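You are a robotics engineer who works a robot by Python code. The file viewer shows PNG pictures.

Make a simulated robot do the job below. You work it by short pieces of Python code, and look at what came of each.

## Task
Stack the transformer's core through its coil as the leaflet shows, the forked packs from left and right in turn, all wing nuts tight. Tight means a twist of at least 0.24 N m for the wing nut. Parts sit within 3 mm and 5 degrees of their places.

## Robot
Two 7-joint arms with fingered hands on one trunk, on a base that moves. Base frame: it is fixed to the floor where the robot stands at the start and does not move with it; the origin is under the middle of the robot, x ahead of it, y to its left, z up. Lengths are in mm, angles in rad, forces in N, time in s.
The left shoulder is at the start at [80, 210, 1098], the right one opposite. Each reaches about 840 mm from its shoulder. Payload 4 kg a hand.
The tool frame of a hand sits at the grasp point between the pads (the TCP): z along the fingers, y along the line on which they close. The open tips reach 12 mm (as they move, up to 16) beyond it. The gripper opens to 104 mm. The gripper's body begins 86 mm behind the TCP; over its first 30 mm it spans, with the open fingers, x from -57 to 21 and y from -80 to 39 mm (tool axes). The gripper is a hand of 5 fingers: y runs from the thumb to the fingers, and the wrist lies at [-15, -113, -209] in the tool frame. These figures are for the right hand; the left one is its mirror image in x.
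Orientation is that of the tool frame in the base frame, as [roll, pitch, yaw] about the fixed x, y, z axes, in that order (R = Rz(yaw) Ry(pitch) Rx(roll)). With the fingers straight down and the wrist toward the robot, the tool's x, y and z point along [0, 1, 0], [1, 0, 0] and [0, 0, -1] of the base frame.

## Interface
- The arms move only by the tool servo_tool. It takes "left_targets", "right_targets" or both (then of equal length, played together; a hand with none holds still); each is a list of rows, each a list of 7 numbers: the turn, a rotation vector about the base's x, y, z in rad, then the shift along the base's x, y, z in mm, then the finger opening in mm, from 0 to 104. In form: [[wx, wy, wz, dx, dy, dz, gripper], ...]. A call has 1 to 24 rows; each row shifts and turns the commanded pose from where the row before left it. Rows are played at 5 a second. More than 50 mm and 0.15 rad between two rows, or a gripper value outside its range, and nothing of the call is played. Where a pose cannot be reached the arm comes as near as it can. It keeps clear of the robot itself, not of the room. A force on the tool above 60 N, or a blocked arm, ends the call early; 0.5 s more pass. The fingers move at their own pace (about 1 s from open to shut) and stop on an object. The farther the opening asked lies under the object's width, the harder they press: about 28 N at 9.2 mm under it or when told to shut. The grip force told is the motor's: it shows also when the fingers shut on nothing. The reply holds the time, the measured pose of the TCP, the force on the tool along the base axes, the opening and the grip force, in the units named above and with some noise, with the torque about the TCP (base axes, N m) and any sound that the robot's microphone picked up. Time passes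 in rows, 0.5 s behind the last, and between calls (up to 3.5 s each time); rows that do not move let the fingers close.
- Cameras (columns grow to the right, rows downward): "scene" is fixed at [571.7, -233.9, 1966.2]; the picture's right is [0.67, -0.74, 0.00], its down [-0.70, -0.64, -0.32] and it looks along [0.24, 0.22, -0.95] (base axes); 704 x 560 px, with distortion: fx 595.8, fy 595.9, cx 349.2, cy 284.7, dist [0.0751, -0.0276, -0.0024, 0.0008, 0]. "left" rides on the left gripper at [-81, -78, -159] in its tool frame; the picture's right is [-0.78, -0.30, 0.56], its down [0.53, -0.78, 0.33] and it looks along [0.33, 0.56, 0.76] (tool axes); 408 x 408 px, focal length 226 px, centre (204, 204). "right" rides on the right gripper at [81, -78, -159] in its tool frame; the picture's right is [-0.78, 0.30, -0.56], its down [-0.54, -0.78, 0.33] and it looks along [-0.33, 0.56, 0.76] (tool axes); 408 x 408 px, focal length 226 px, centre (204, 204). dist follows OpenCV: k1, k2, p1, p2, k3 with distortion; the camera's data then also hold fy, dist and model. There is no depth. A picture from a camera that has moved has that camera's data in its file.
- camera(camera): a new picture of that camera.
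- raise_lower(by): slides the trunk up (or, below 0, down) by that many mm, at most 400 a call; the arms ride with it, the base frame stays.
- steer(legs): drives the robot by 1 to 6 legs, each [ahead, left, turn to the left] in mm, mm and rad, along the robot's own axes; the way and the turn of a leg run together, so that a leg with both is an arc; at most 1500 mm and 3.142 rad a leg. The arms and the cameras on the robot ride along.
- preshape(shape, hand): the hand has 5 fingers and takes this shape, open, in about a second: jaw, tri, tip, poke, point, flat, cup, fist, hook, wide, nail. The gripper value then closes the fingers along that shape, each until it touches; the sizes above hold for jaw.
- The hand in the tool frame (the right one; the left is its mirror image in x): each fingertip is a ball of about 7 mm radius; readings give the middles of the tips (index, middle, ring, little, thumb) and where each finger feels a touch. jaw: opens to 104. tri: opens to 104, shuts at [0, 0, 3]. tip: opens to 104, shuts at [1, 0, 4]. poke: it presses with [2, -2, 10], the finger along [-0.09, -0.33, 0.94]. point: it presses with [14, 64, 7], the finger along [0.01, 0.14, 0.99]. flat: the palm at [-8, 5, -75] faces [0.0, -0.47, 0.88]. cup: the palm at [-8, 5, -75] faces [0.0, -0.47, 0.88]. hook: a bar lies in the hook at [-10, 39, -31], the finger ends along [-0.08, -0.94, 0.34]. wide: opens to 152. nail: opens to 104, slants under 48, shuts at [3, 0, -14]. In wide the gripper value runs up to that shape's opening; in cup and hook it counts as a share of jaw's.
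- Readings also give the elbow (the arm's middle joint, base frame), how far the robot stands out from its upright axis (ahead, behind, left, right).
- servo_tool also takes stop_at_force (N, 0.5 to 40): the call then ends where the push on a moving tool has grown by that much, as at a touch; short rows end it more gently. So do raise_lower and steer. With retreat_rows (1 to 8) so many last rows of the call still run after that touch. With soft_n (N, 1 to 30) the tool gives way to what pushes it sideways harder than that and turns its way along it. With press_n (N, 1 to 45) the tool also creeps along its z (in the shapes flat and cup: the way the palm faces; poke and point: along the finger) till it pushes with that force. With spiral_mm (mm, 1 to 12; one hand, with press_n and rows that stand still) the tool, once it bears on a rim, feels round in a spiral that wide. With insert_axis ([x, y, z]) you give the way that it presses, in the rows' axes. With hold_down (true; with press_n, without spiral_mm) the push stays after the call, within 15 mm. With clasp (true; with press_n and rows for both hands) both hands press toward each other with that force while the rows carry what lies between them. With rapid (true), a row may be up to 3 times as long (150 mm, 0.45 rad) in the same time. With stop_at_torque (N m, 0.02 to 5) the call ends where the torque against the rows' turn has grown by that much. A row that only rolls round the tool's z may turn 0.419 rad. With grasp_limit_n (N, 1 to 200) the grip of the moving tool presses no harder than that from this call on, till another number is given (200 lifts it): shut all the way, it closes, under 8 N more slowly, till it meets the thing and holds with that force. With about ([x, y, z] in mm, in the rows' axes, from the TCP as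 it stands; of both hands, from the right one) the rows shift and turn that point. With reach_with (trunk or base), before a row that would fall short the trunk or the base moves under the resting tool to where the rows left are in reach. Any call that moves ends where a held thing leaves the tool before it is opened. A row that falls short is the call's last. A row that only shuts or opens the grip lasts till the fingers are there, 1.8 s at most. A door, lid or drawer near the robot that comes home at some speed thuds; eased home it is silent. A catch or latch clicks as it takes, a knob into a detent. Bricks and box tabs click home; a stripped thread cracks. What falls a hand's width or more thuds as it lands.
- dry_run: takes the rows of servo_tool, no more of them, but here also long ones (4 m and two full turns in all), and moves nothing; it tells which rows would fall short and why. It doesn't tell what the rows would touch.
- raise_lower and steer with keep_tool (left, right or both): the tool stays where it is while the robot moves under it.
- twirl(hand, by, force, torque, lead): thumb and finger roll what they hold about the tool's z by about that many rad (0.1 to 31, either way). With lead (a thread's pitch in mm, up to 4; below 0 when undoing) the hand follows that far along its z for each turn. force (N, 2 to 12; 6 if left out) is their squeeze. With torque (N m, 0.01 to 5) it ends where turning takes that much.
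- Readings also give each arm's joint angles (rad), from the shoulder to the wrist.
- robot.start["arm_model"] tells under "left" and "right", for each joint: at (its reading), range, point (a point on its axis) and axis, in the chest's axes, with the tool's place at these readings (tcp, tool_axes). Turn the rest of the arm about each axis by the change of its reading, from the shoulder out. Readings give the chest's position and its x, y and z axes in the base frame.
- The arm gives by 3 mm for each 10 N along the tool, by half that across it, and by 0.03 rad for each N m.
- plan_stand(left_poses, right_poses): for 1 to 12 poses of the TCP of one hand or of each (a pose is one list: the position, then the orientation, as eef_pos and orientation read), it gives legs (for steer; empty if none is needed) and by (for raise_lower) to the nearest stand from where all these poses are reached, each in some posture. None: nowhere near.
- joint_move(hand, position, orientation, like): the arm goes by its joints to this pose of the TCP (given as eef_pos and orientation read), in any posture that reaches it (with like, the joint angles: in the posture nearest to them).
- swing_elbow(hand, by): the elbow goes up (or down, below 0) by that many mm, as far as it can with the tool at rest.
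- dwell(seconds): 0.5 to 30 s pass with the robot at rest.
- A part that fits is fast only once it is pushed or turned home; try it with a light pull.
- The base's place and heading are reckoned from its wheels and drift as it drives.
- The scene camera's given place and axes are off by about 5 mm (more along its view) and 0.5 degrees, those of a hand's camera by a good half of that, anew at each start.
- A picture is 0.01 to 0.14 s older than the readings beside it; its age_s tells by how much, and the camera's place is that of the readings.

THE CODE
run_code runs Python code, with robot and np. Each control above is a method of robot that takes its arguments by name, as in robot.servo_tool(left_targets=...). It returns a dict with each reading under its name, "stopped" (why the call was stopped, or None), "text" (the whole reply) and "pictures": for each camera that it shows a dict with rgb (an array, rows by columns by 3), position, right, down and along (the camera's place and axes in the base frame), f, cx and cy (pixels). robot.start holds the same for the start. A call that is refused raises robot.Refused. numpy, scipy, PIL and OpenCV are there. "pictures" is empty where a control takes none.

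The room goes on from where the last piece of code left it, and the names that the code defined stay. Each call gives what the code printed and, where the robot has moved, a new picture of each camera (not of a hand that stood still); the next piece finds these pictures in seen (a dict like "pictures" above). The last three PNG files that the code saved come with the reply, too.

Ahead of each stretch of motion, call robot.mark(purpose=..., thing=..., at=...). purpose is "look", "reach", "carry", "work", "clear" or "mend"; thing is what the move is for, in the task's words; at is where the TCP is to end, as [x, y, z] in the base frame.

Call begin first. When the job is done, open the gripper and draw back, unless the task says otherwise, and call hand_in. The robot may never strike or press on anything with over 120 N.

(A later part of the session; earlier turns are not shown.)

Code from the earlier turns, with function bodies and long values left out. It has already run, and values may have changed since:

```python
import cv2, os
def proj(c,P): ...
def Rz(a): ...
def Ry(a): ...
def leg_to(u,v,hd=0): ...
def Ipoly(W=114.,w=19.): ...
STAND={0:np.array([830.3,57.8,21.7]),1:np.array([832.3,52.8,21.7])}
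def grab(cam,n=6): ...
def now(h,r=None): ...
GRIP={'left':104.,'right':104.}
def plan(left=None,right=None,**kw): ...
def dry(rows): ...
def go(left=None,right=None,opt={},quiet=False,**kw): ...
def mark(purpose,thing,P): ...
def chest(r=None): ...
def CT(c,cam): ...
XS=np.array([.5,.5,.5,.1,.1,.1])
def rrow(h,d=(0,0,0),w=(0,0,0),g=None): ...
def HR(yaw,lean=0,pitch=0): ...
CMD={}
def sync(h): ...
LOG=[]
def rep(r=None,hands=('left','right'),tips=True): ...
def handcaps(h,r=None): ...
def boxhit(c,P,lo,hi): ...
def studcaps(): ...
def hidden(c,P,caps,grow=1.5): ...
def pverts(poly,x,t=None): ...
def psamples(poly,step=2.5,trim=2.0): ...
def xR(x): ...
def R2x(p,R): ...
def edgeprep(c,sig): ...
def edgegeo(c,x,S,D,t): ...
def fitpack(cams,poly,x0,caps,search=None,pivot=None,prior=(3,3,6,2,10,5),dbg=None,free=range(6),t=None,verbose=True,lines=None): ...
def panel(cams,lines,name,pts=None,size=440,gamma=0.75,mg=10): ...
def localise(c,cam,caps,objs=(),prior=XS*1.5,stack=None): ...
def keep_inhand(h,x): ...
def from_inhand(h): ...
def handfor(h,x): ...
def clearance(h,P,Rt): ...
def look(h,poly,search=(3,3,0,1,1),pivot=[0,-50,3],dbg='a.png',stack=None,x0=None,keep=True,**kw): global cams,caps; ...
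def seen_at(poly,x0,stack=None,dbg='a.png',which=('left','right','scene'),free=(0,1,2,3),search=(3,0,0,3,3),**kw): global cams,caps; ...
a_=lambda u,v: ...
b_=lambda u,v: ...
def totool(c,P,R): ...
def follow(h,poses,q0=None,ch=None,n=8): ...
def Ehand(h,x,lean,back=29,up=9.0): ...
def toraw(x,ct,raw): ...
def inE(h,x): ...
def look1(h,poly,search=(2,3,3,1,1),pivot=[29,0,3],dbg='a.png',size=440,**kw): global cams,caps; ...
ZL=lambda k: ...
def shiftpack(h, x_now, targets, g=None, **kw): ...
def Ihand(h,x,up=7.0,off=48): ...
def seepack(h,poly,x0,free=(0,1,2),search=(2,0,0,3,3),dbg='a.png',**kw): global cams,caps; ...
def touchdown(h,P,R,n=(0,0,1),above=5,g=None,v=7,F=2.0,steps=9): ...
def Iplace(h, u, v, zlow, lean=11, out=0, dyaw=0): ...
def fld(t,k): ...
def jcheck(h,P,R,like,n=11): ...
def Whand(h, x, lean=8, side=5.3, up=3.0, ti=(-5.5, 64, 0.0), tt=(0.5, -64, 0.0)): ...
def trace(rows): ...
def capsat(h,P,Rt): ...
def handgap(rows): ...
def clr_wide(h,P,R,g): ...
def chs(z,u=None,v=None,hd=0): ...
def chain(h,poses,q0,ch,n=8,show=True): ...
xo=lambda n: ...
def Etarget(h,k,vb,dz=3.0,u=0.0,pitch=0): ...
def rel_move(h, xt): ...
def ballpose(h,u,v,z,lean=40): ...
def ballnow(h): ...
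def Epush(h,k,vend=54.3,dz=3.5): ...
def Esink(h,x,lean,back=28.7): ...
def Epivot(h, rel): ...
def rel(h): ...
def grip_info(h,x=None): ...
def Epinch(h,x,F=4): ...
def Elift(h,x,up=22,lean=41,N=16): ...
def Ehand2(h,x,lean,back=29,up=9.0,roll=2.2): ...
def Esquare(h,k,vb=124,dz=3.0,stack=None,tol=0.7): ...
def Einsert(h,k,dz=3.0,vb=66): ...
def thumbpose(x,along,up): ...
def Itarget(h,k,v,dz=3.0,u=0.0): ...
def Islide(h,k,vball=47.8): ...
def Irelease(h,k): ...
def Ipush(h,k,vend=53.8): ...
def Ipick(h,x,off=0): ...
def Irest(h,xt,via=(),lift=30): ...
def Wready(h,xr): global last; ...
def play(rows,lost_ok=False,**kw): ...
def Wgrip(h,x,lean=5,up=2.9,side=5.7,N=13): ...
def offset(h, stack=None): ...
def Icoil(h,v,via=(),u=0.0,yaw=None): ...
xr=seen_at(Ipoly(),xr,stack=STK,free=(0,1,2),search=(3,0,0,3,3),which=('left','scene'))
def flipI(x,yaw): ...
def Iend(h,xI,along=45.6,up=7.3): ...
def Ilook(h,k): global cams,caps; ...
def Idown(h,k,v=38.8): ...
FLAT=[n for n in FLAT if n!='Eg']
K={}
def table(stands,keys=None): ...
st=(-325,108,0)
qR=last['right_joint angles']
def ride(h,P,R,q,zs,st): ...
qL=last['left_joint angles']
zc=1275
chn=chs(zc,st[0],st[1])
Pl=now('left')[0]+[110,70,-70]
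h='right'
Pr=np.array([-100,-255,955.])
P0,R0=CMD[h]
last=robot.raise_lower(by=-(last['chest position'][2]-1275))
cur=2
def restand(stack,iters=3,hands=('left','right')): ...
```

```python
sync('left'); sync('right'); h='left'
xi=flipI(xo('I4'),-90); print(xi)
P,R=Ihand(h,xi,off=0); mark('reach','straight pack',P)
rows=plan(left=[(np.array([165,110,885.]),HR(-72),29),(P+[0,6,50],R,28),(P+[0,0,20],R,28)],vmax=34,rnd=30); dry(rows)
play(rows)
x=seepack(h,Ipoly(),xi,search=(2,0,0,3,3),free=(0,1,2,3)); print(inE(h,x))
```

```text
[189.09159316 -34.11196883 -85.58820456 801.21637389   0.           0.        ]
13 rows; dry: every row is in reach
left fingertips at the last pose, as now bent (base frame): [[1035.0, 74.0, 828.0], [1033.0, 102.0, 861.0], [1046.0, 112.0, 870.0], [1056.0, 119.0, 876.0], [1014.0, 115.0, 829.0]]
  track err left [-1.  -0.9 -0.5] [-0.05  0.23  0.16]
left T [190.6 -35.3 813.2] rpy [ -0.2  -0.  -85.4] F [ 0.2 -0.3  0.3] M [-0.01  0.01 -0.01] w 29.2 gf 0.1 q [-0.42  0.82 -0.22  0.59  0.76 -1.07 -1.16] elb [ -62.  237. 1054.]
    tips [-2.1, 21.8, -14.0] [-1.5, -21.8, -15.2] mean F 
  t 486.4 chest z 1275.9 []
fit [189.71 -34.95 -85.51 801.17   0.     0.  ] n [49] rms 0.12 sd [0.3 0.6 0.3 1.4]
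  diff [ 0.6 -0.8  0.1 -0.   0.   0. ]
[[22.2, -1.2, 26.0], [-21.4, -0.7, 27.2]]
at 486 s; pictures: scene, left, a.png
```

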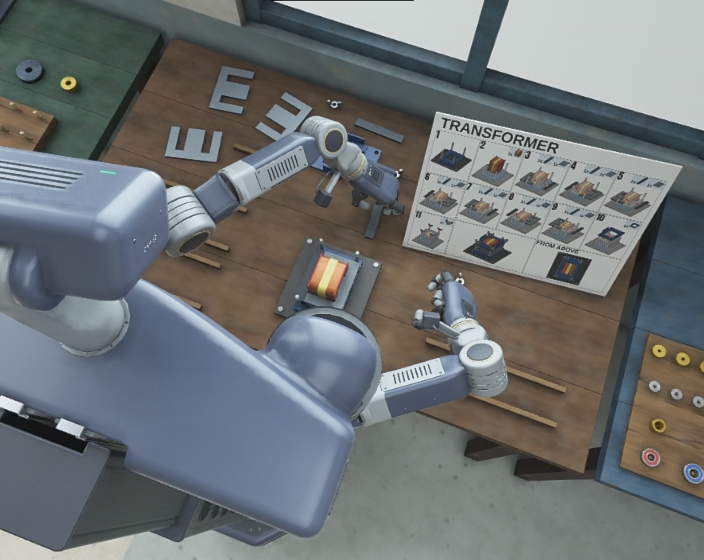

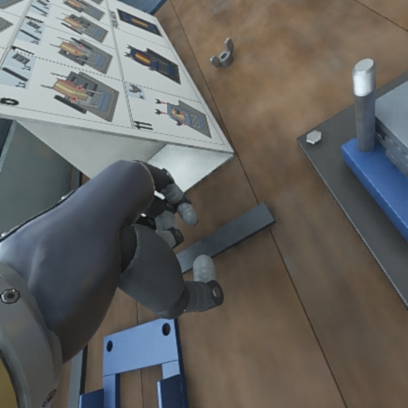

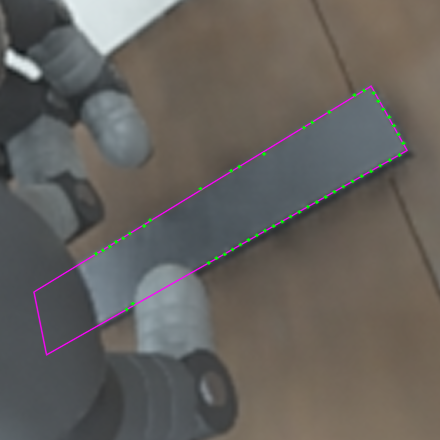

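```python
x=Ipick(h,x); rep(hands=[h])
```

```text
fit [189.71 -34.96 -85.52 801.17   0.     0.  ] n [52] rms 0.12 sd [0.2 0.1 0.3]
  diff [ 0. -0. -0.  0.  0.  0.]
down [191.9 -35.9 791.7]
tips [[21.3, 0.4, 4.4], [-20.8, 0.6, 5.6]] touch [[18.3, -4.4, -2.7], None, None, None, None]
tips [[16.6, -0.2, 5.9], [-15.2, 0.8, 6.0]] touch [[14.6, -2.7, 1.4], None, None, None, [-12.2, -0.3, 1.1]]
left T [192.4 -36.6 792.7] rpy [ -0.2  -0.1 -85.3] F [-0.5  1.6  3.8] M [ 0.01  0.06 -0.02] w 17.9 gf 6.4 q [-0.44  0.84 -0.2   0.48  0.79 -1.   -1.23] elb [ -55.  232. 1059.]
    tips [-2.9, 14.8, -14.3] [-1.8, -17.0, -14.5] mean F 
  t 491.2 chest z 1276.0 ['left_touch: [[-5.4, 12.8, -9.8], -, -, -, [-2.9, -14.0, -9.6]]']
at 491 s; pictures: scene, left, a.png
```

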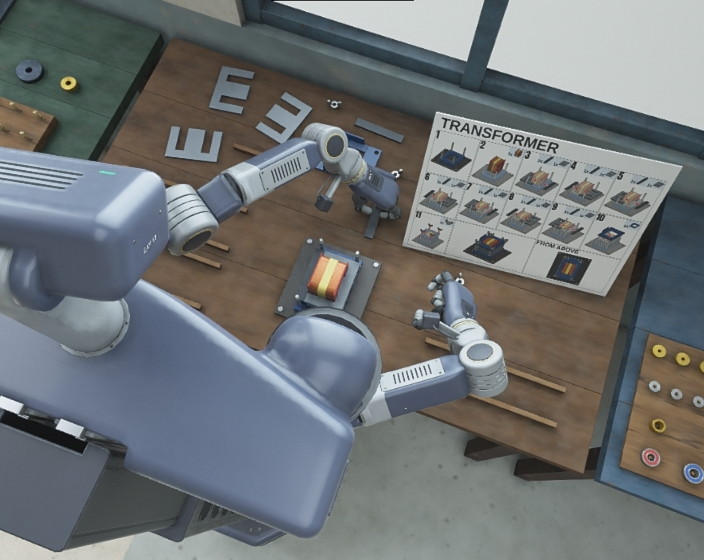

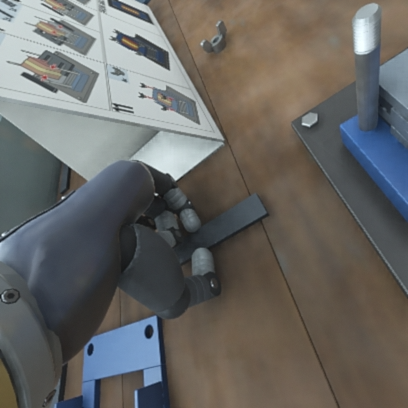

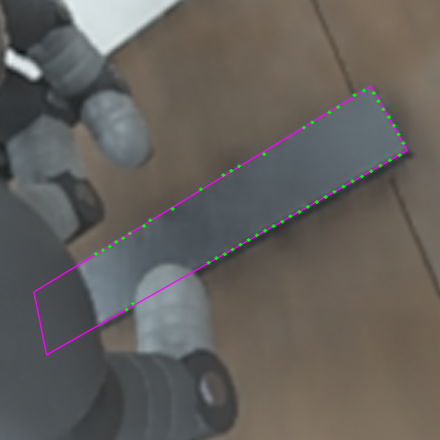

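```python
FLAT=[n for n in FLAT if n!='I4']
P0,R0=CMD[h]; mark('carry','straight pack',[0,-12,880])
play({h:[rrow(h,(0,0,3),g=0),rrow(h,(0,0,6),g=0),rrow(h,(0,0,8),g=0)]},grasp_limit_n=12,quiet=True)
print(last[h+'_gripper_width'],last[h+'_gripper_force'],last[h+'_ft_force']); assert last[h+'_gripper_width']>14
xr=Icoil(h,-13,via=[(P0+[-8,2,70],R0),(P0+[-70,16,115],HR(-88))],yaw=-90.); print(xr); rep(hands=[h])
```

```text
13.3 12.1 [-0.6, -0.2, -1.6]
Traceback (most recent call last):
  File "code211", line 5, in <module>
    print(last[h+'_gripper_width'],last[h+'_gripper_force'],last[h+'_ft_force']); assert last[h+'_gripper_width']>14
                                                                                         ^^^^^^^^^^^^^^^^^^^^^^^^^^^
AssertionError
at 492 s; pictures: scene, left
```

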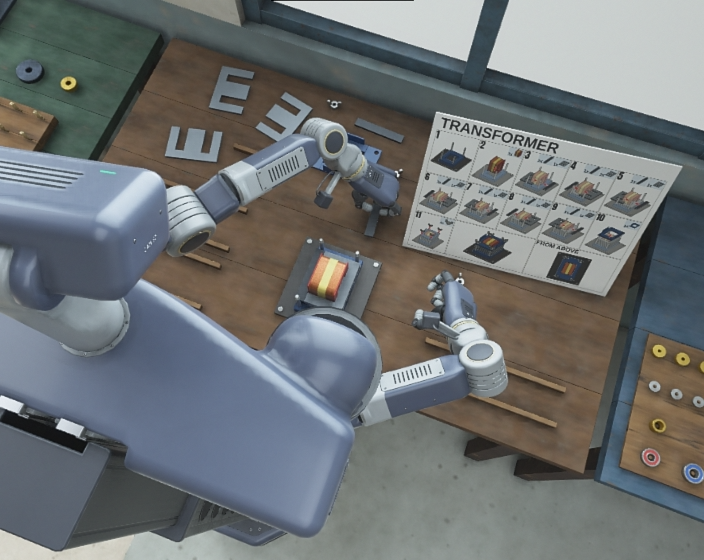

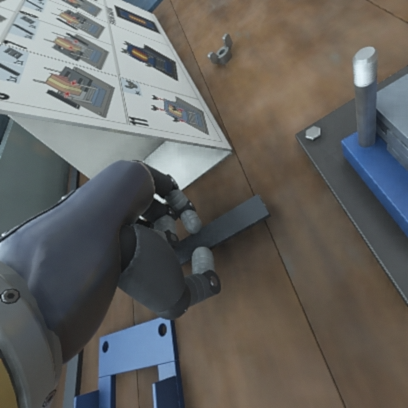

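```python
x=look1(h,Ipoly(),search=(3,3,3,1,1),pivot=[0,0,3],prior=(1.5,1.5,4,1,5,3)); grip_info(h); rep(hands=[h])
for i,l in enumerate(LOG):
    if l[1].get('grasp_limit_n')==12: print(i,[s for s in l[2].split('\n') if 'gripper_width' in s or 'touch' in s])
```

```text
fit [188.52 -33.56 -85.03 816.18   2.7    1.71] n [47] rms 0.16 sd [0.7 0.5 1.3 0.8 2.5 1.5]
  was [187.6 -33.5 -85.5 816.1   0.    0. ]
tips [[15.5, -1.1, 5.2], [-14.9, -1.1, 6.6]] touch [[10.7, 1.5, 1.8], None, None, None, [-7.9, 1.6, -0.2]]
left T [190.3 -35.1 807.6] rpy [ -0.2  -0.1 -85.3] F [-0.6  0.  -1.6] M [-0.01  0.    0.01] w 13.3 gf 12.1 q [-0.43  0.82 -0.21  0.56  0.76 -1.05 -1.17] elb [ -57.  238. 1054.]
    tips [-3.0, 14.0, -13.2] [-3.2, -16.3, -15.6] mean F 
  t 492.4 chest z 1275.9 ['left_touch: [[-0.2, 9.1, -10.1], -, -, -, [-0.1, -9.6, -8.7]]']
8 ['left_gripper_width: 13.2', 'left_touch: [[-0.9, 8.3, -9.4], -, -, -, [-1.1, -9.9, -9.0]]', 'right_gripper_width: 29.8']
50 ['left_gripper_width: 30.1', 'right_gripper_width: 13.5', 'right_touch: [[0.2, 8.2, -8.7], -, -, -, [-0.6, -10.0, -9.1]]']
116 ['left_gripper_width: 45.3', 'right_gripper_width: 12.4', 'right_touch: [[0.5, 7.6, -7.8], -, -, -, [0.7, -10.9, -9.3]]']
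138 ['left_gripper_width: 11.8', 'left_touch: [[-0.5, 8.1, -8.5], -, -, -, [-0.9, -10.6, -8.4]]', 'right_gripper_width: 95.1']
158 ['left_gripper_width: 111.3', 'left_touch: [[-7.1, 58.1, -2.7], -, -, -, [-0.8, -56.2, -5.1]]', 'right_gripper_width: 95.1']
165 ['left_gripper_width: 12.7', 'left_touch: [[0.6, 8.7, -7.7], -, -, -, [1.2, -9.8, -9.2]]', 'right_gripper_width: 95.1']
203 ['left_gripper_width: 13.3', 'left_touch: [[-0.2, 9.1, -10.1], -, -, -, [-0.1, -9.6, -8.7]]', 'right_gripper_width: 40.8']
at 492 s; pictures: a.png
```

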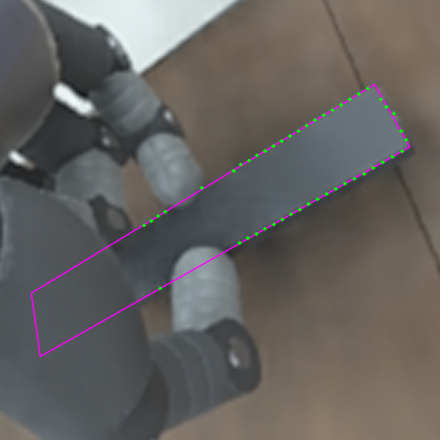

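```python
P1,R1=CMD[h]
xr=Icoil(h,-13,via=[(P1+[-8,2,55],R1),(P1+[-70,16,100],HR(-88))],yaw=-90.); print(xr); rep(hands=[h])
```

```text
loc left [-0.26  1.06 -0.04  0.13  0.03  0.05] [5] 2 cost 3.6
 loc right [-0.26  1.32  0.1   0.1   0.32 -0.01] [64, 190, 99, 8] 2 cost 12.9
fit [ -1.39 -11.28 -90.19 889.41   2.08  -1.48] n [42, 4, 34] rms 0.25 sd [0.2 0.2 0.3 0.3 0.5 1.4]
  was [ -1.5 -11.1 -90.4 891.8   0.1   0. ]
stopped in row 5 (left hand): the force on the tool changed by as much as was asked; the commanded pose now lies on the row's line, as far along as the tool got [ -0.4 -14.3 -89.7 888.3   2.   -1.4]
[ -0.4108282  -14.26768948 -89.73754135 887.8          0.           0.        ]
left T [  1.3 -15.7 881.6] rpy [ -3.   -1.8 -90.2] F [-0.6 -0.2 -0.2] M [-0.02  0.03 -0.04] w 28.6 gf 0.1 q [-0.4   0.3  -0.32  1.57  0.62 -1.42 -0.79] elb [-184.  295.  979.]
    tips [-1.7, 21.9, -12.6] [-2.6, -22.9, -15.2] mean F [ 0.06 -0.08  0.42]
  t 498.4 chest z 1275.4 []
at 498 s; pictures: scene, left, a.png
```

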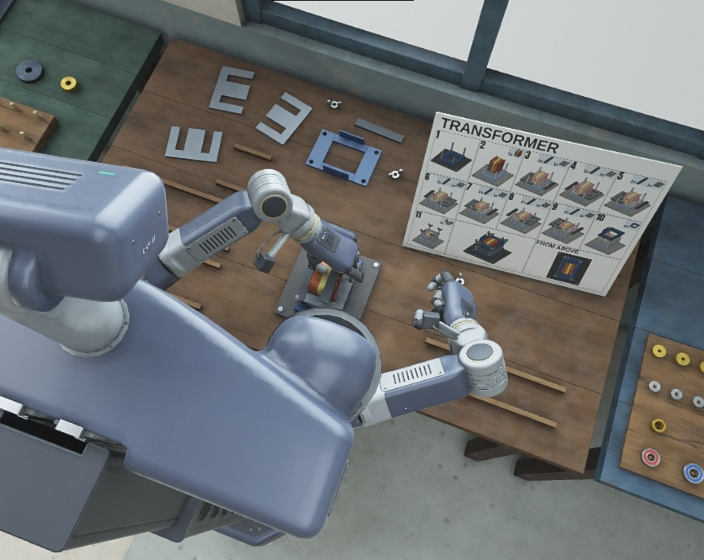

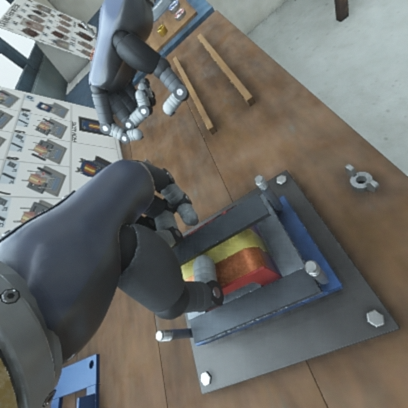

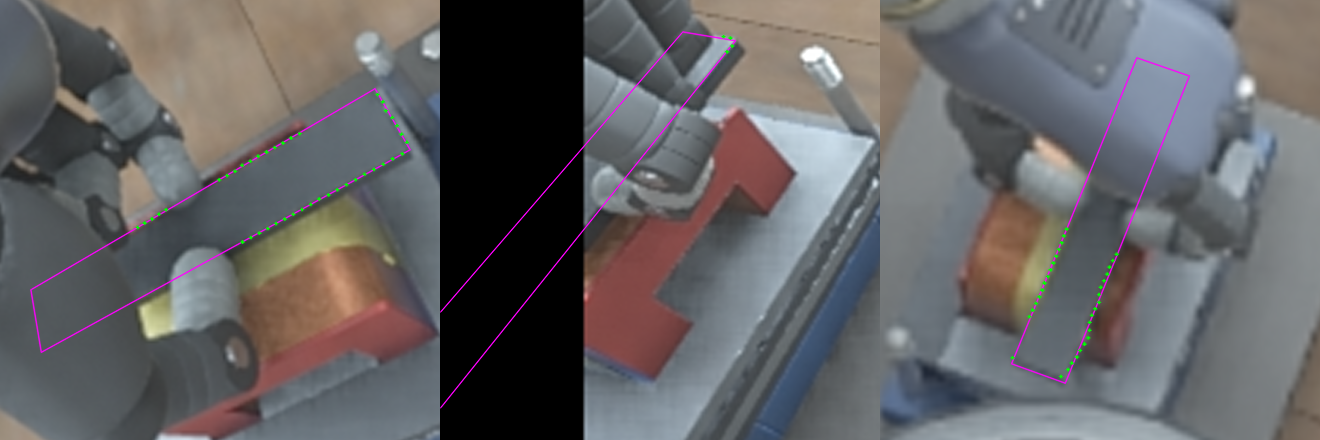

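```python
xT=seen_at(Ipoly(),xr,stack=24,free=(0,1,2),search=(2,0,0,2,2),dbg='b.png')
xh=seepack(h,Ipoly(),xr,search=(2,0,0,2,2),free=(0,1,2)); print(inE(h,xh))
P,R=Ihand(h,xh,up=7.5,off=46.5); P0,R0=CMD[h]; print(P,P0,clearance(h,P,R))
rows=plan(left=[(P0+[-3,0,9],R0,28),(P+[0,0,9],R,27)],right=[(np.array([-12,-178,888.]),HR(8,35),40)],vmax=14,rnd=5); print(handgap(rows)); dry(rows)
mark('reach','straight pack',P)
play(rows); xh2=seepack(h,Ipoly(),xh,search=None,free=(0,1,2)); print(inE(h,xh),inE(h,xh2))
```

```text
loc left [-0.63  0.24  0.64  0.07  0.08  0.23] [5] 2 cost 7.9
 loc right [-0.35  1.21  0.13  0.1   0.34 -0.03] [65, 176, 99, 8] 2 cost 13.1
fit [  1.72 -15.24 -89.31 887.8    0.     0.  ] n [29, 3, 31] rms 0.45 sd [0.5 0.2 0.4]
fit [ -2.64 -16.13 -90.1  887.8    0.     0.  ] n [43] rms 0.49 sd [0.3 0.3 0.5]
  diff [-2.2 -1.9 -0.4  0.   0.   0. ]
[[21.1, 2.9, 7.1], [-23.8, 2.1, 8.4]]
[-46.74570798 -16.54729996 880.8       ] [  1.00114408 -15.8480337  881.85      ] {'coil': (6.6, 0), 'stud': (3.0, 4)}
[112. 112. 110. 109. 108. 108.]
6 rows; dry: every row is in reach
left fingertips at the last pose, as now bent (base frame): [[806.0, 3.0, 902.0], [807.0, 30.0, 937.0], [820.0, 40.0, 946.0], [831.0, 45.0, 951.0], [789.0, 45.0, 904.0]]
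right fingertips at the last pose, as now bent (base frame): [[918.0, -105.0, 901.0], [903.0, -145.0, 923.0], [910.0, -162.0, 921.0], [915.0, -174.0, 919.0], [870.0, -133.0, 902.0]]
  track err left [ 0.6  0.3 -0.6] [-0.03  0.11  0.03]
  track err right [ 0.7 -0.7 -0.1] [-0.01  0.12 -0.07]
left T [-46.1 -16.3 889.2] rpy [ -0.1  -0.  -90.1] F [ 0.4 -0.1  0.5] M [-0.01 -0.04 -0.03] w 28.4 gf 0.0 q [-0.46  0.19 -0.38  1.74  0.49 -1.42 -0.68] elb [-211.  303.  973.]
    tips [-2.5, 20.8, -14.4] [-2.5, -20.9, -15.3] mean F 
right T [ -11.3 -178.7  887.9] rpy [35.   0.1  7.9] F [-0.8 -1.1  0.3] M [ 0.    0.   -0.02] w 40.8 gf 0.1 q [ 0.58 -0.04  0.42  1.79  0.89 -1.85 -0.7 ] elb [-266.  -83.  973.]
    tips [1.2, 27.7, -14.0] [1.2, -27.3, -15.3] mean F 
  t 500.1 chest z 1275.4 []
fit [ -2.63 -15.04 -90.95 887.8    0.     0.  ] n [17] rms 0.42 sd [2.6 0.8 1.1]
  diff [ 0.   1.1 -0.8  0.   0.   0. ]
[[21.0, -45.9, 15.8], [-20.7, -46.0, 16.7]] [[22.8, -45.6, 15.8], [-18.9, -46.3, 16.7]]
at 500 s; pictures: scene, right, left, b.png, a.png
```

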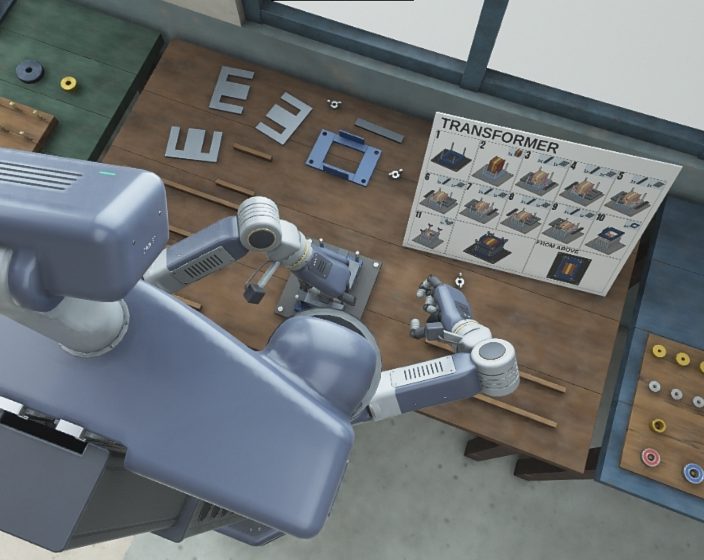

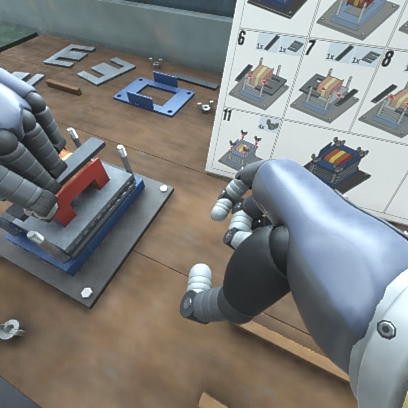

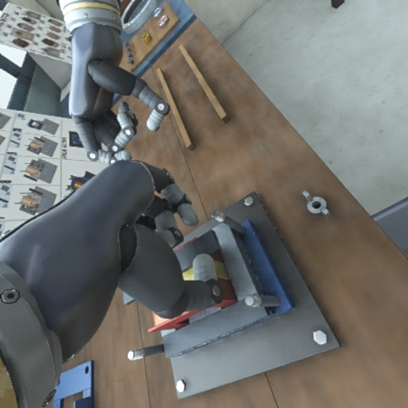

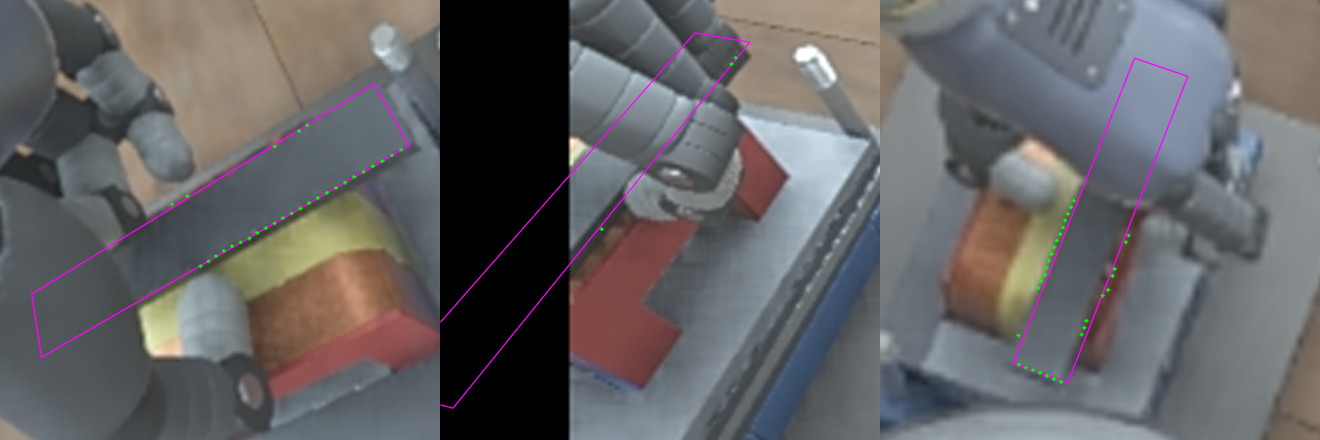

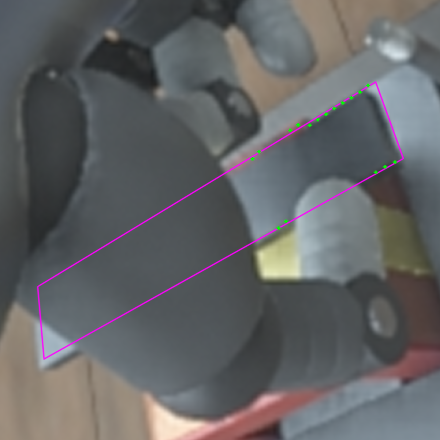

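```python
def zoom(cs,center,half,lines=(),name='a.png',size=600,gamma=0.6,stretch=True):
    from PIL import Image, ImageDraw
    ims=[]
    for c in cs:
        p=proj(c,np.array(center,float)); r=half*c['f']/((np.array(center)-c['position'])@c['along']); s=size/(2*r)
        M=np.array([[s,0,-(p[0]-r)*s],[0,s,-(p[1]-r)*s]]); im=cv2.warpAffine(np.asarray(c['rgb'],np.float32),M,(size,size),flags=cv2.INTER_CUBIC)
        lo,hi=(np.percentile(im,1),np.percentile(im,97)) if stretch else (0,255)
        im=Image.fromarray((255*np.clip((im-lo)/(hi-lo),0,1)**gamma).astype(np.uint8)); d=ImageDraw.Draw(im)
        for L,col in lines:
            q=(proj(c,np.array(L,float))-(p-r))*s
            for a in q: d.ellipse([a[0]-2,a[1]-2,a[0]+2,a[1]+2],fill=col)
        ims.append(np.array(im))
    Image.fromarray(np.hstack(ims)).save(name)
import cv2
caps=handcaps('left')+handcaps('right')+studcaps()
cl=localise(grab('left',8),'left',caps,FLAT,stack=24); cr=localise(grab('right',8),'right',caps,FLAT,stack=24)
x1=fitpack([cl,cr],Ipoly(),np.array([0,-15,-90,887.8,0,0.]),caps,search=(2,0,0,3,2),free=(0,1,2,3,5),dbg='b.png')
zoom([cl,cr],[0,-15,890],75,lines=[(np.vstack(pverts(Ipoly(),x1,6)[:2]),(255,0,255))],size=700)
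```

```text
loc left [ 0.03  0.3   0.15  0.07 -0.02 -0.04] [34] 3 cost 3.3
 loc right [ 0.72  0.75  0.42 -0.06  0.11 -0.15] [232, 232, 21, 103, 8] 2 cost 14.2
fit [  0.31 -13.36 -89.54 887.67   0.     0.36] n [17, 53] rms 0.27 sd [0.5 0.3 0.4 0.4 0.9]
at 500 s; pictures: b.png, a.png
```

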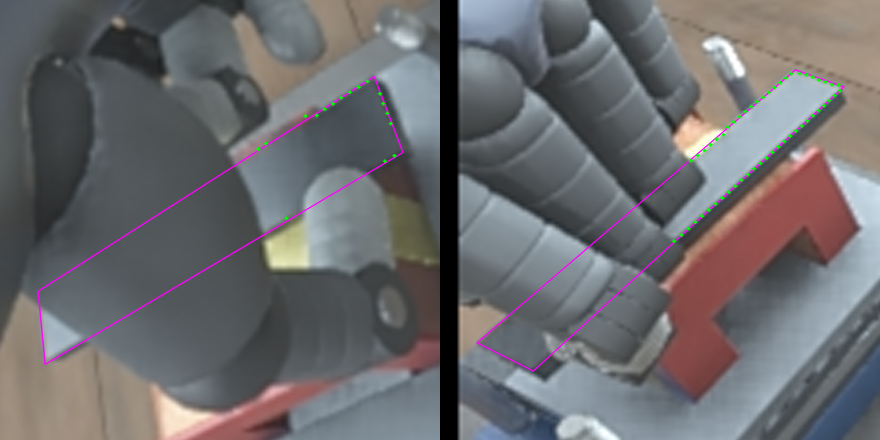

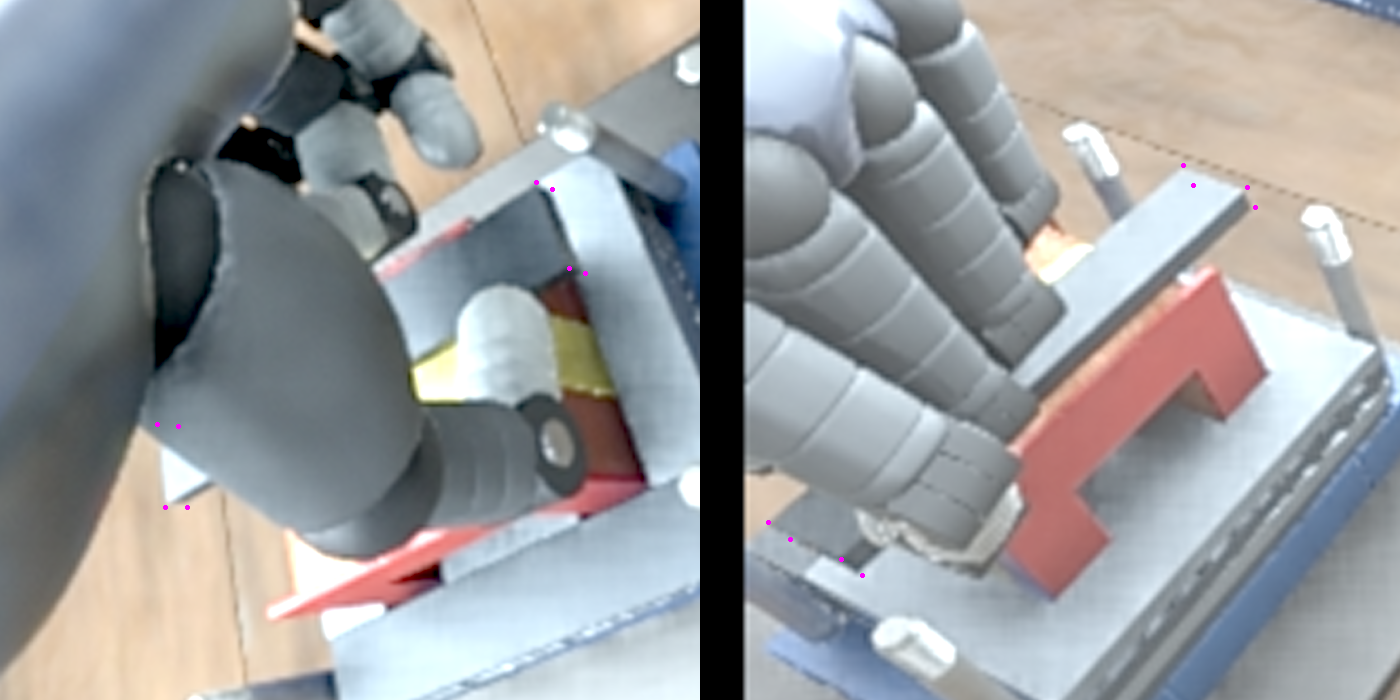

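```python
for i in range(170,181):
    l=LOG[i]; hh=list(l[0].keys())
    print(i,hh,len(l[0][hh[0]]),l[1],[s.split(': ',1)[1] if 'fingertips' not in s else (s.split(': ')[1].split('],')[0],s.split('],')[-1]) for s in l[2].split('\n') if s.startswith('right') and any(k in s for k in('eef_pos','gripper_width','gripper_force','touch','fingertips','ft_force'))])
```

```text
170 ['left', 'right'] 25 {} ['[898.2, -118.9, 917.7]', '[-0.1, -1.2, 0.4]', '43.0', '0.1', ('[[1.1, 28.5, -13.9', ' [1.0, -28.4, -13.1]]')]
171 ['left', 'right'] 25 {} ['[791.4, 43.3, 901.8]', '[0.1, 0.0, 0.3]', '27.4', '0.0', ('[[1.7, 21.1, -14.1', ' [1.4, -22.5, -14.4]]')]
172 ['right'] 6 {'stop_at_force': 2.5} ['[790.0, 43.9, 881.5]', '[-0.4, 0.2, 0.3]', '27.4', '0.1', ('[[1.7, 21.1, -14.1', ' [1.4, -22.5, -14.4]]')]
173 ['right'] 1 {'grasp_limit_n': 6} ['[790.5, 41.4, 881.4]', '[1.5, -0.1, 1.9]', '14.8', '6.0', ('[[3.6, 13.7, -14.3', ' [2.4, -15.4, -14.2]]'), '[[0.9, 9.1, -7.8], -, -, -, [1.2, -9.9, -9.2]]']
174 ['right'] 2 {'grasp_limit_n': 21} ['[790.7, 41.7, 881.8]', '[1.1, -1.0, 2.6]', '14.0', '15.0', ('[[2.9, 13.5, -13.1', ' [2.4, -15.4, -14.2]]'), '[[-0.4, 8.9, -8.5], -, -, -, [-0.2, -9.4, -9.4]]']
175 ['right'] 6 {} ['[792.3, 43.6, 894.9]', '[0.8, -0.3, -1.9]', '10.9', '21.0', ('[[6.4, 13.0, -13.4', ' [2.8, -16.3, -13.9]]'), '[[2.2, 8.1, -6.5], -, -, -, [2.3, -10.4, -7.6]]']
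176 ['right'] 8 {} ['[781.5, 79.3, 890.3]', '[-0.1, -0.3, -1.1]', '10.8', '22.0', ('[[6.4, 13.0, -13.4', ' [2.8, -16.3, -13.9]]'), '[[3.7, 7.8, -7.0], -, -, -, [0.5, -10.7, -7.3]]']
177 ['right'] 25 {'stop_at_force': 2.8} ['[783.7, 73.3, 891.3]', '[0.0, 1.6, -0.8]', '10.1', '21.1', ('[[6.0, 12.7, -12.4', ' [4.3, -15.7, -14.4]]'), '[[6.1, 7.7, -5.7], -, -, -, [8.8, -11.4, -7.8]]']
178 ['right'] 12 {'stop_at_force': 3.0} ['[781.9, 78.4, 872.2]', '[-0.4, 1.4, -1.0]', '10.1', '21.0', ('[[3.8, 13.0, -12.2', ' [4.3, -15.7, -14.4]]'), '[[0.0, 7.2, -6.1], -, -, -, [2.0, -11.4, -6.1]]']
179 ['right'] 10 {'stop_at_force': 3.5} ['[783.8, 75.8, 849.0]', '[-0.2, -1.1, -0.4]', '0.0', '21.0', ('[[5.0, 4.2, -14.2', ' [5.2, -6.0, -17.1]]'), '[-, -, -, -, [-6.5, -26.9, -20.8]]']
180 ['right'] 7 {'stop_at_force': 4} ['[781.3, 76.7, 910.8]', '[-0.5, -1.0, 0.0]', '0.0', '21.1', ('[[3.8, 4.0, -13.6', ' [3.9, -5.6, -16.1]]')]
at 500 s; pictures: none, as the robot has not moved
```

```python
x1[3]=887.8; x1[4:]=0
xq=Iend(h,x1,along=46.5,up=4.4); print(inE(h,xq))
```

```text
loc left [ 0.03  0.3   0.15  0.07 -0.02 -0.04] [34] 3 cost 3.2
None None
 loc left [ 1.13  0.56  0.04  0.05 -0.08  0.02] [34] 3 cost 4.3
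offset [1.4 0.7 0.1] [[20.1, -45.0, 3.9], [-21.6, -45.0, 4.9]]
 loc left [-0.09  0.05 -0.01 -0.01  0.05 -0.06] [34] 3 cost 2.6
offset [-0.3 -0.1 -0.1] [[22.2, -47.4, 3.1], [-19.5, -47.4, 4.1]]
[[22.2, -47.4, 3.1], [-19.5, -47.4, 4.1]]
at 502 s; pictures: scene, left
```

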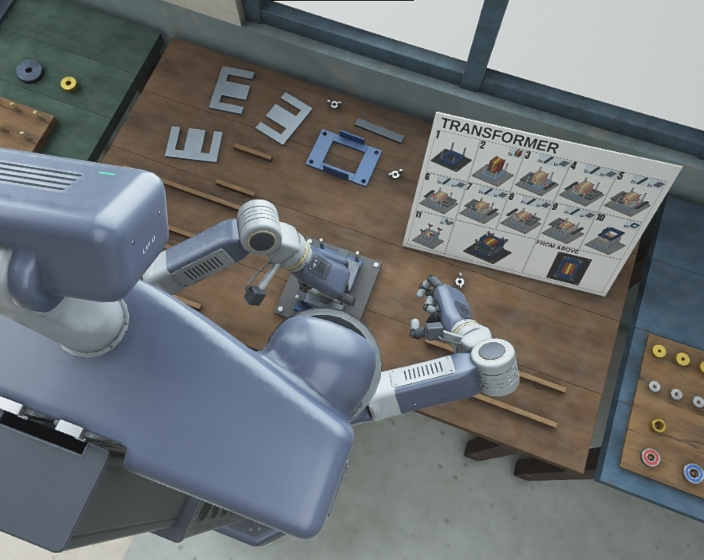

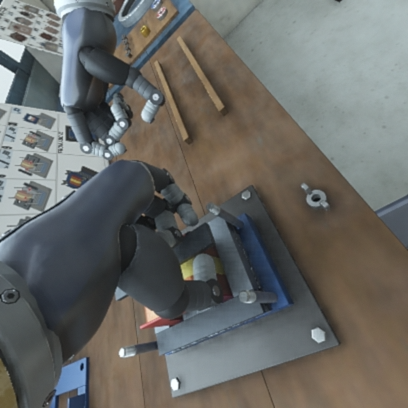

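```python
play({h:[rrow(h,(1.0,0.9,0.5),g=24),rrow(h,g=0)]},grasp_limit_n=6,quiet=True); rep(hands=[h]); grip_info(h,xq)
keep_inhand(h,xq); x=Ilook(h,5)
```

```text
left T [-43.6 -13.8 878.4] rpy [  0.3   0.1 -89.5] F [ 0.3  0.1 -0.5] M [-0.03 -0.02  0.02] w 15.6 gf 5.8 q [-0.45  0.17 -0.38  1.73  0.48 -1.39 -0.7 ] elb [-216.  309.  972.]
    tips [-2.8, 14.5, -14.6] [-1.7, -16.1, -15.3] mean F 
  t 503.3 chest z 1275.4 ['left_touch: [[-3.7, 9.1, -14.2], -, -, -, [-2.6, -10.0, -15.4]]']
tips [[14.7, -47.0, 5.1], [-15.9, -46.0, 5.9]] touch [[9.3, -47.9, 4.7], None, None, None, [-9.8, -46.9, 6.0]]
 loc left [ 0.51  0.6   0.06  0.08 -0.04 -0.05] [34] 3 cost 3.9
 loc right [ 0.64  0.77  0.36 -0.06  0.13 -0.15] [233, 232, 45, 103, 8] 2 cost 13.9
fit [ -0.06 -13.22 -91.3  888.52   0.23   0.9 ] n [11, 41, 18] rms 0.33 sd [0.5 0.7 0.8 0.7 0.7 0.9]
  was [  0.6 -13.3 -89.5 887.9   0.    0. ]
tips [[16.1, -45.9, 4.9], [-14.5, -45.7, 5.2]] touch [[10.8, -46.9, 4.4], None, None, None, [-8.4, -46.4, 5.3]]
u -57.3 57.1 |v| 2.4 24.1 z 888.1
at 503 s; pictures: scene, left, a.png
```

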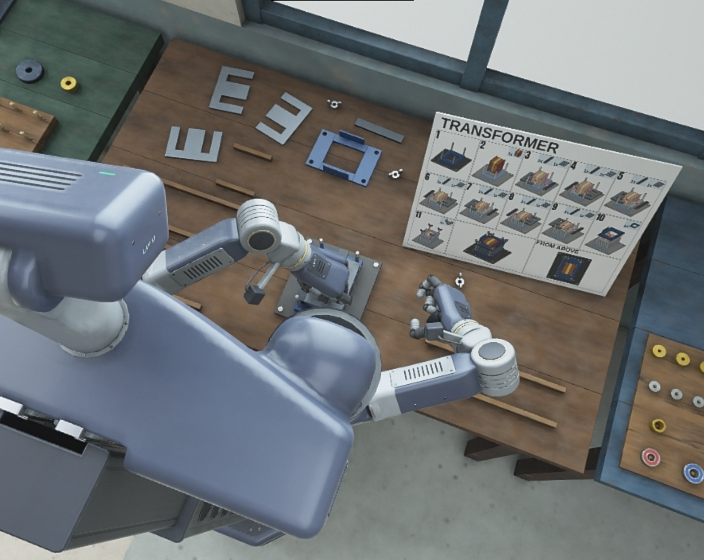

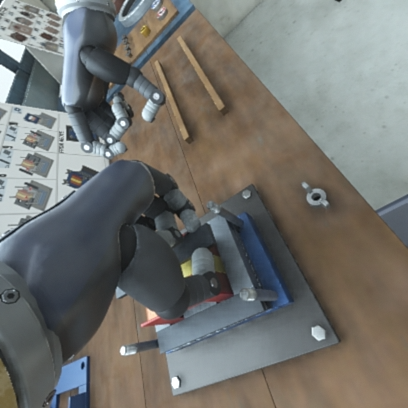

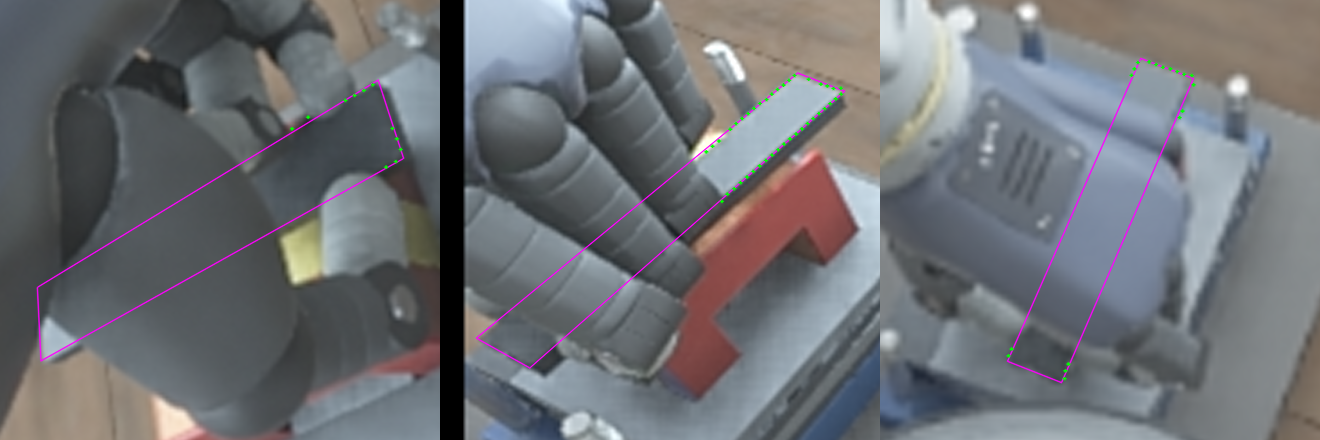

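```python
play({h:[rrow(h,g=0)]*2},grasp_limit_n=18,quiet=True); rep(hands=[h])
P0,R0=CMD[h]; piv=np.array([-2.4,-0.5,-14.]); Pp=P0+R0@piv; R1=Ry(np.radians(-3))@R0
mark('carry','straight pack',[-44,-39,846])
go(left=[(Pp+[0,0,14]-R1@piv,R1,0)],vmax=4,quiet=True); rep(hands=[h]); x=Ilook(h,5)
```

```text
left T [-43.9 -14.  878.5] rpy [  0.3   0.1 -89.5] F [ 0.7 -0.3  1.2] M [-0.04 -0.01  0.  ] w 12.0 gf 18.0 q [-0.46  0.17 -0.38  1.73  0.48 -1.39 -0.7 ] elb [-217.  308.  974.]
    tips [-3.3, 13.5, -14.3] [-2.9, -15.1, -14.5] mean F [ 0.47 -0.15  0.37]
  t 504.3 chest z 1275.5 ['left_touch: [[-2.6, 9.8, -14.3], -, -, -, [-2.7, -10.1, -14.6]]']
left T [-42.4 -15.  893.8] rpy [  2.9  -0.  -89.5] F [-0.  -0.1 -1.4] M [-0.01  0.06  0.02] w 11.8 gf 18.2 q [-0.46  0.17 -0.39  1.78  0.44 -1.4  -0.68] elb [-218.  310.  975.]
    tips [-3.5, 12.9, -13.3] [-2.9, -15.1, -14.5] mean F 
  t 505.9 chest z 1275.4 ['left_touch: [[-3.6, 9.1, -12.1], -, -, -, [-3.3, -10.0, -14.5]]']
 loc left [ 0.16  0.28  0.31  0.02 -0.03 -0.01] [34] 3 cost 2.2
 loc right [ 0.6   0.77  0.4  -0.06  0.12 -0.13] [232, 232, 13, 102, 8] 2 cost 14.5
fit [ -0.85 -11.75 -88.45 897.72  -6.06   1.9 ] n [24, 52, 19] rms 0.28 sd [0.4 0.2 0.3 0.2 0.3 0.7]
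  was [  0.6 -14.4 -91.3 905.9   2.9   0.8]
tips [[14.6, -46.8, 4.8], [-13.4, -45.8, 5.2]] touch [[10.9, -46.7, 3.4], None, None, None, [-8.3, -46.3, 5.3]]
u -57.8 56.7 |v| 0.5 23.2 z 891.4
at 506 s; pictures: scene, left, a.png
```

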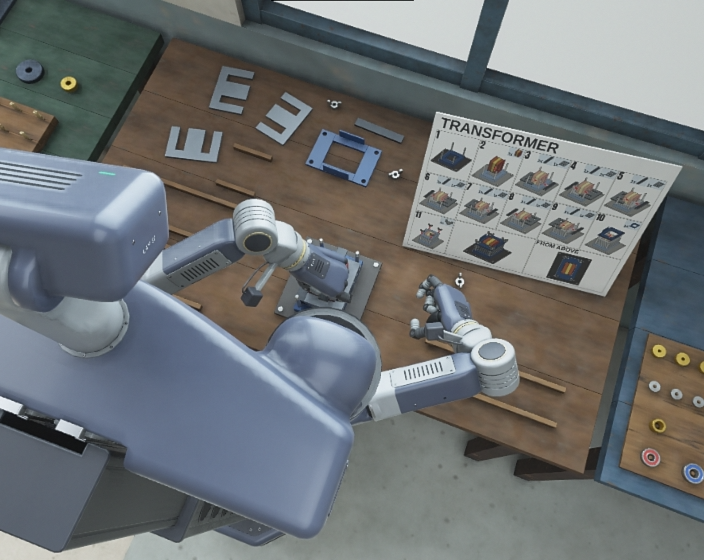

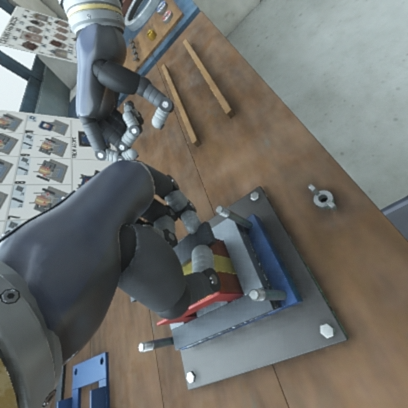

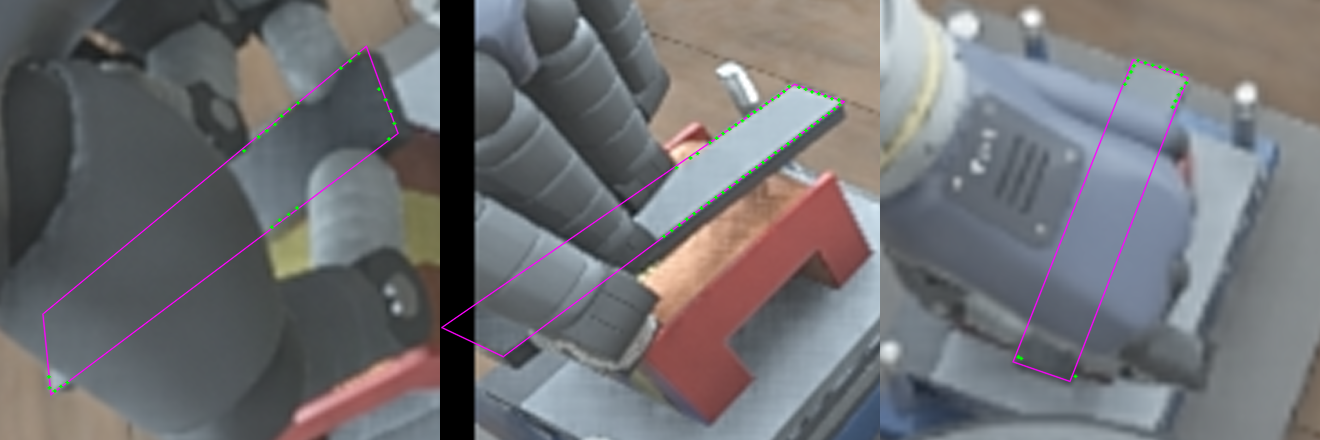

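```python
P,R=Iplace(h,-0.8,-40.2,893.5,lean=3.0,out=0); P0,R0=CMD[h]; off=(P0-now(h)[0])*0.5; print(P,P0)
go(left=[(P0+[0,-3,5],R0,0),(P+off+[0,5,4],R,0),(P+off,R,0)],vmax=5,rnd=4,quiet=True); rep(hands=[h]); x=Ilook(h,5)
```

```text
[-42.44931744 -42.19680645 895.7855311 ] [-42.72576187 -14.48975676 893.09652064]
left T [-42.6 -42.  894.4] rpy [  3.1  -0.1 -91.1] F [-0.2 -0.9 -1.1] M [0.01 0.04 0.01] w 12.4 gf 18.6 q [-0.51  0.25 -0.41  1.71  0.44 -1.38 -0.63] elb [-198.  296.  976.]
    tips [-5.4, 13.3, -12.9] [-2.9, -15.1, -14.5] mean F 
  t 508.0 chest z 1275.4 ['left_touch: [[-3.7, 8.7, -12.4], -, -, -, [-3.4, -9.9, -15.4]]']
 loc left [ 0.3  -0.33 -0.13 -0.03 -0.03 -0.06] [31] 2 cost 2.3
 loc right [ 0.62  0.86  0.33 -0.04  0.13 -0.19] [232, 232, 103, 8] 2 cost 11.6
fit [ -0.48 -42.23 -93.48 897.81  -8.64   1.34] n [17, 49, 26] rms 0.19 sd [0.4 0.3 0.4 0.3 0.4 0.8]
  was [ -1.  -39.9 -90.  898.4  -5.9   1.8]
tips [[15.7, -48.5, 2.3], [-12.8, -47.5, 3.5]] touch [[11.0, -46.9, 2.0], None, None, None, [-7.7, -47.9, 4.4]]
u -57.3 57.3 |v| 29.5 55.1 z 889.0
at 508 s; pictures: scene, left, a.png
```

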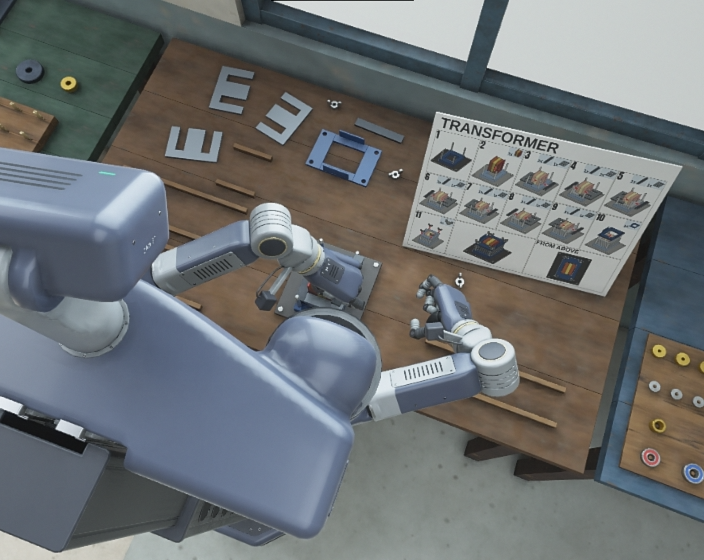

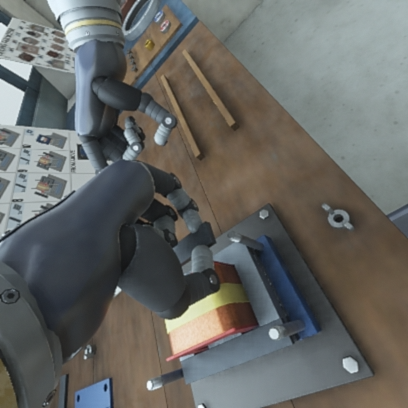

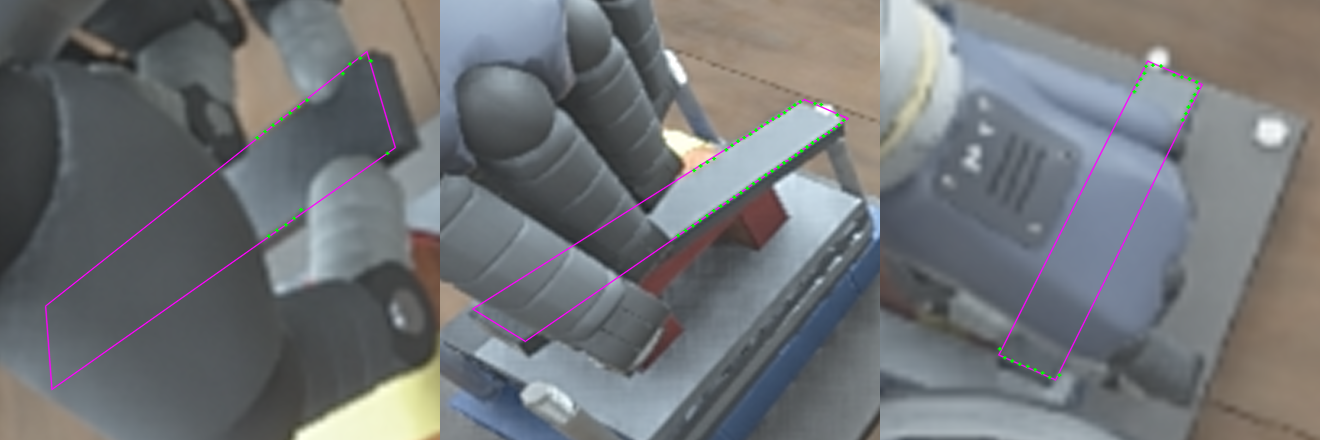

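```python
def pinchmove(h,steps,**kw):
    # steps: (du,dv,dz,dyaw,dtilt) about the pinch point; dtilt>0 raises the far end
    P0,R0=CMD[h]; piv=np.array(last[h+'_fingertips'])[[0,4]].mean(0); Pp=P0+R0@piv; W=[]
    for du,dv,dz,dy,dt in steps:
        R1=Rz(np.radians(dy))@Ry(np.radians(-dt))@R0; W.append((Pp+[du,dv,dz]-R1@piv,R1,GRIP[h]))
    return go(**{h:W},**kw)
pinchmove(h,[(-0.8,0,-8,1,0),(0,0,-15,2.3,1),(0,0,-28,2.6,4)],vmax=4.5,rnd=3,opt=dict(stop_at_force=2.5)); x=Ilook(h,5)
```

```text
track err left [-0.6 -0.1  0.6] [-0.12 -0.23 -0.35]
left T [-42.2 -41.9 867.9] rpy [  7.3  -0.1 -88.9] F [-1.3  0.3 -0.8] M [0.01 0.01 0.03] w 12.5 gf 17.8 q [-0.52  0.17 -0.44  1.69  0.34 -1.24 -0.64] elb [-214.  306.  975.]
    tips [-5.0, 13.3, -13.5] [-4.3, -14.7, -15.3] mean F 
  t 510.3 chest z 1275.3 ['left_touch: [[-3.2, 9.0, -13.1], -, -, -, [-5.6, -10.3, -13.5]]']
 loc left [ 0.2   0.3  -0.22  0.08 -0.01 -0.03] [31] 2 cost 2.0
 loc right [ 0.77  0.94  0.45 -0.05  0.15 -0.17] [233, 232, 89, 103, 8] 2 cost 16.3
fit [ -1.78 -38.94 -87.58 874.17  -3.87  -0.9 ] n [12, 46, 17] rms 0.23 sd [0.5 0.3 0.5 0.4 0.4 0.8]
  was [ -0.5 -40.5 -91.2 874.4  -4.5   1.5]
tips [[14.4, -47.8, 3.1], [-13.5, -46.9, 5.4]] touch [[10.2, -45.9, 3.1], None, None, None, [-9.2, -47.9, 3.3]]
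u -59.0 55.8 |v| 27.0 50.8 z 870.2
at 510 s; pictures: scene, left, a.png
```

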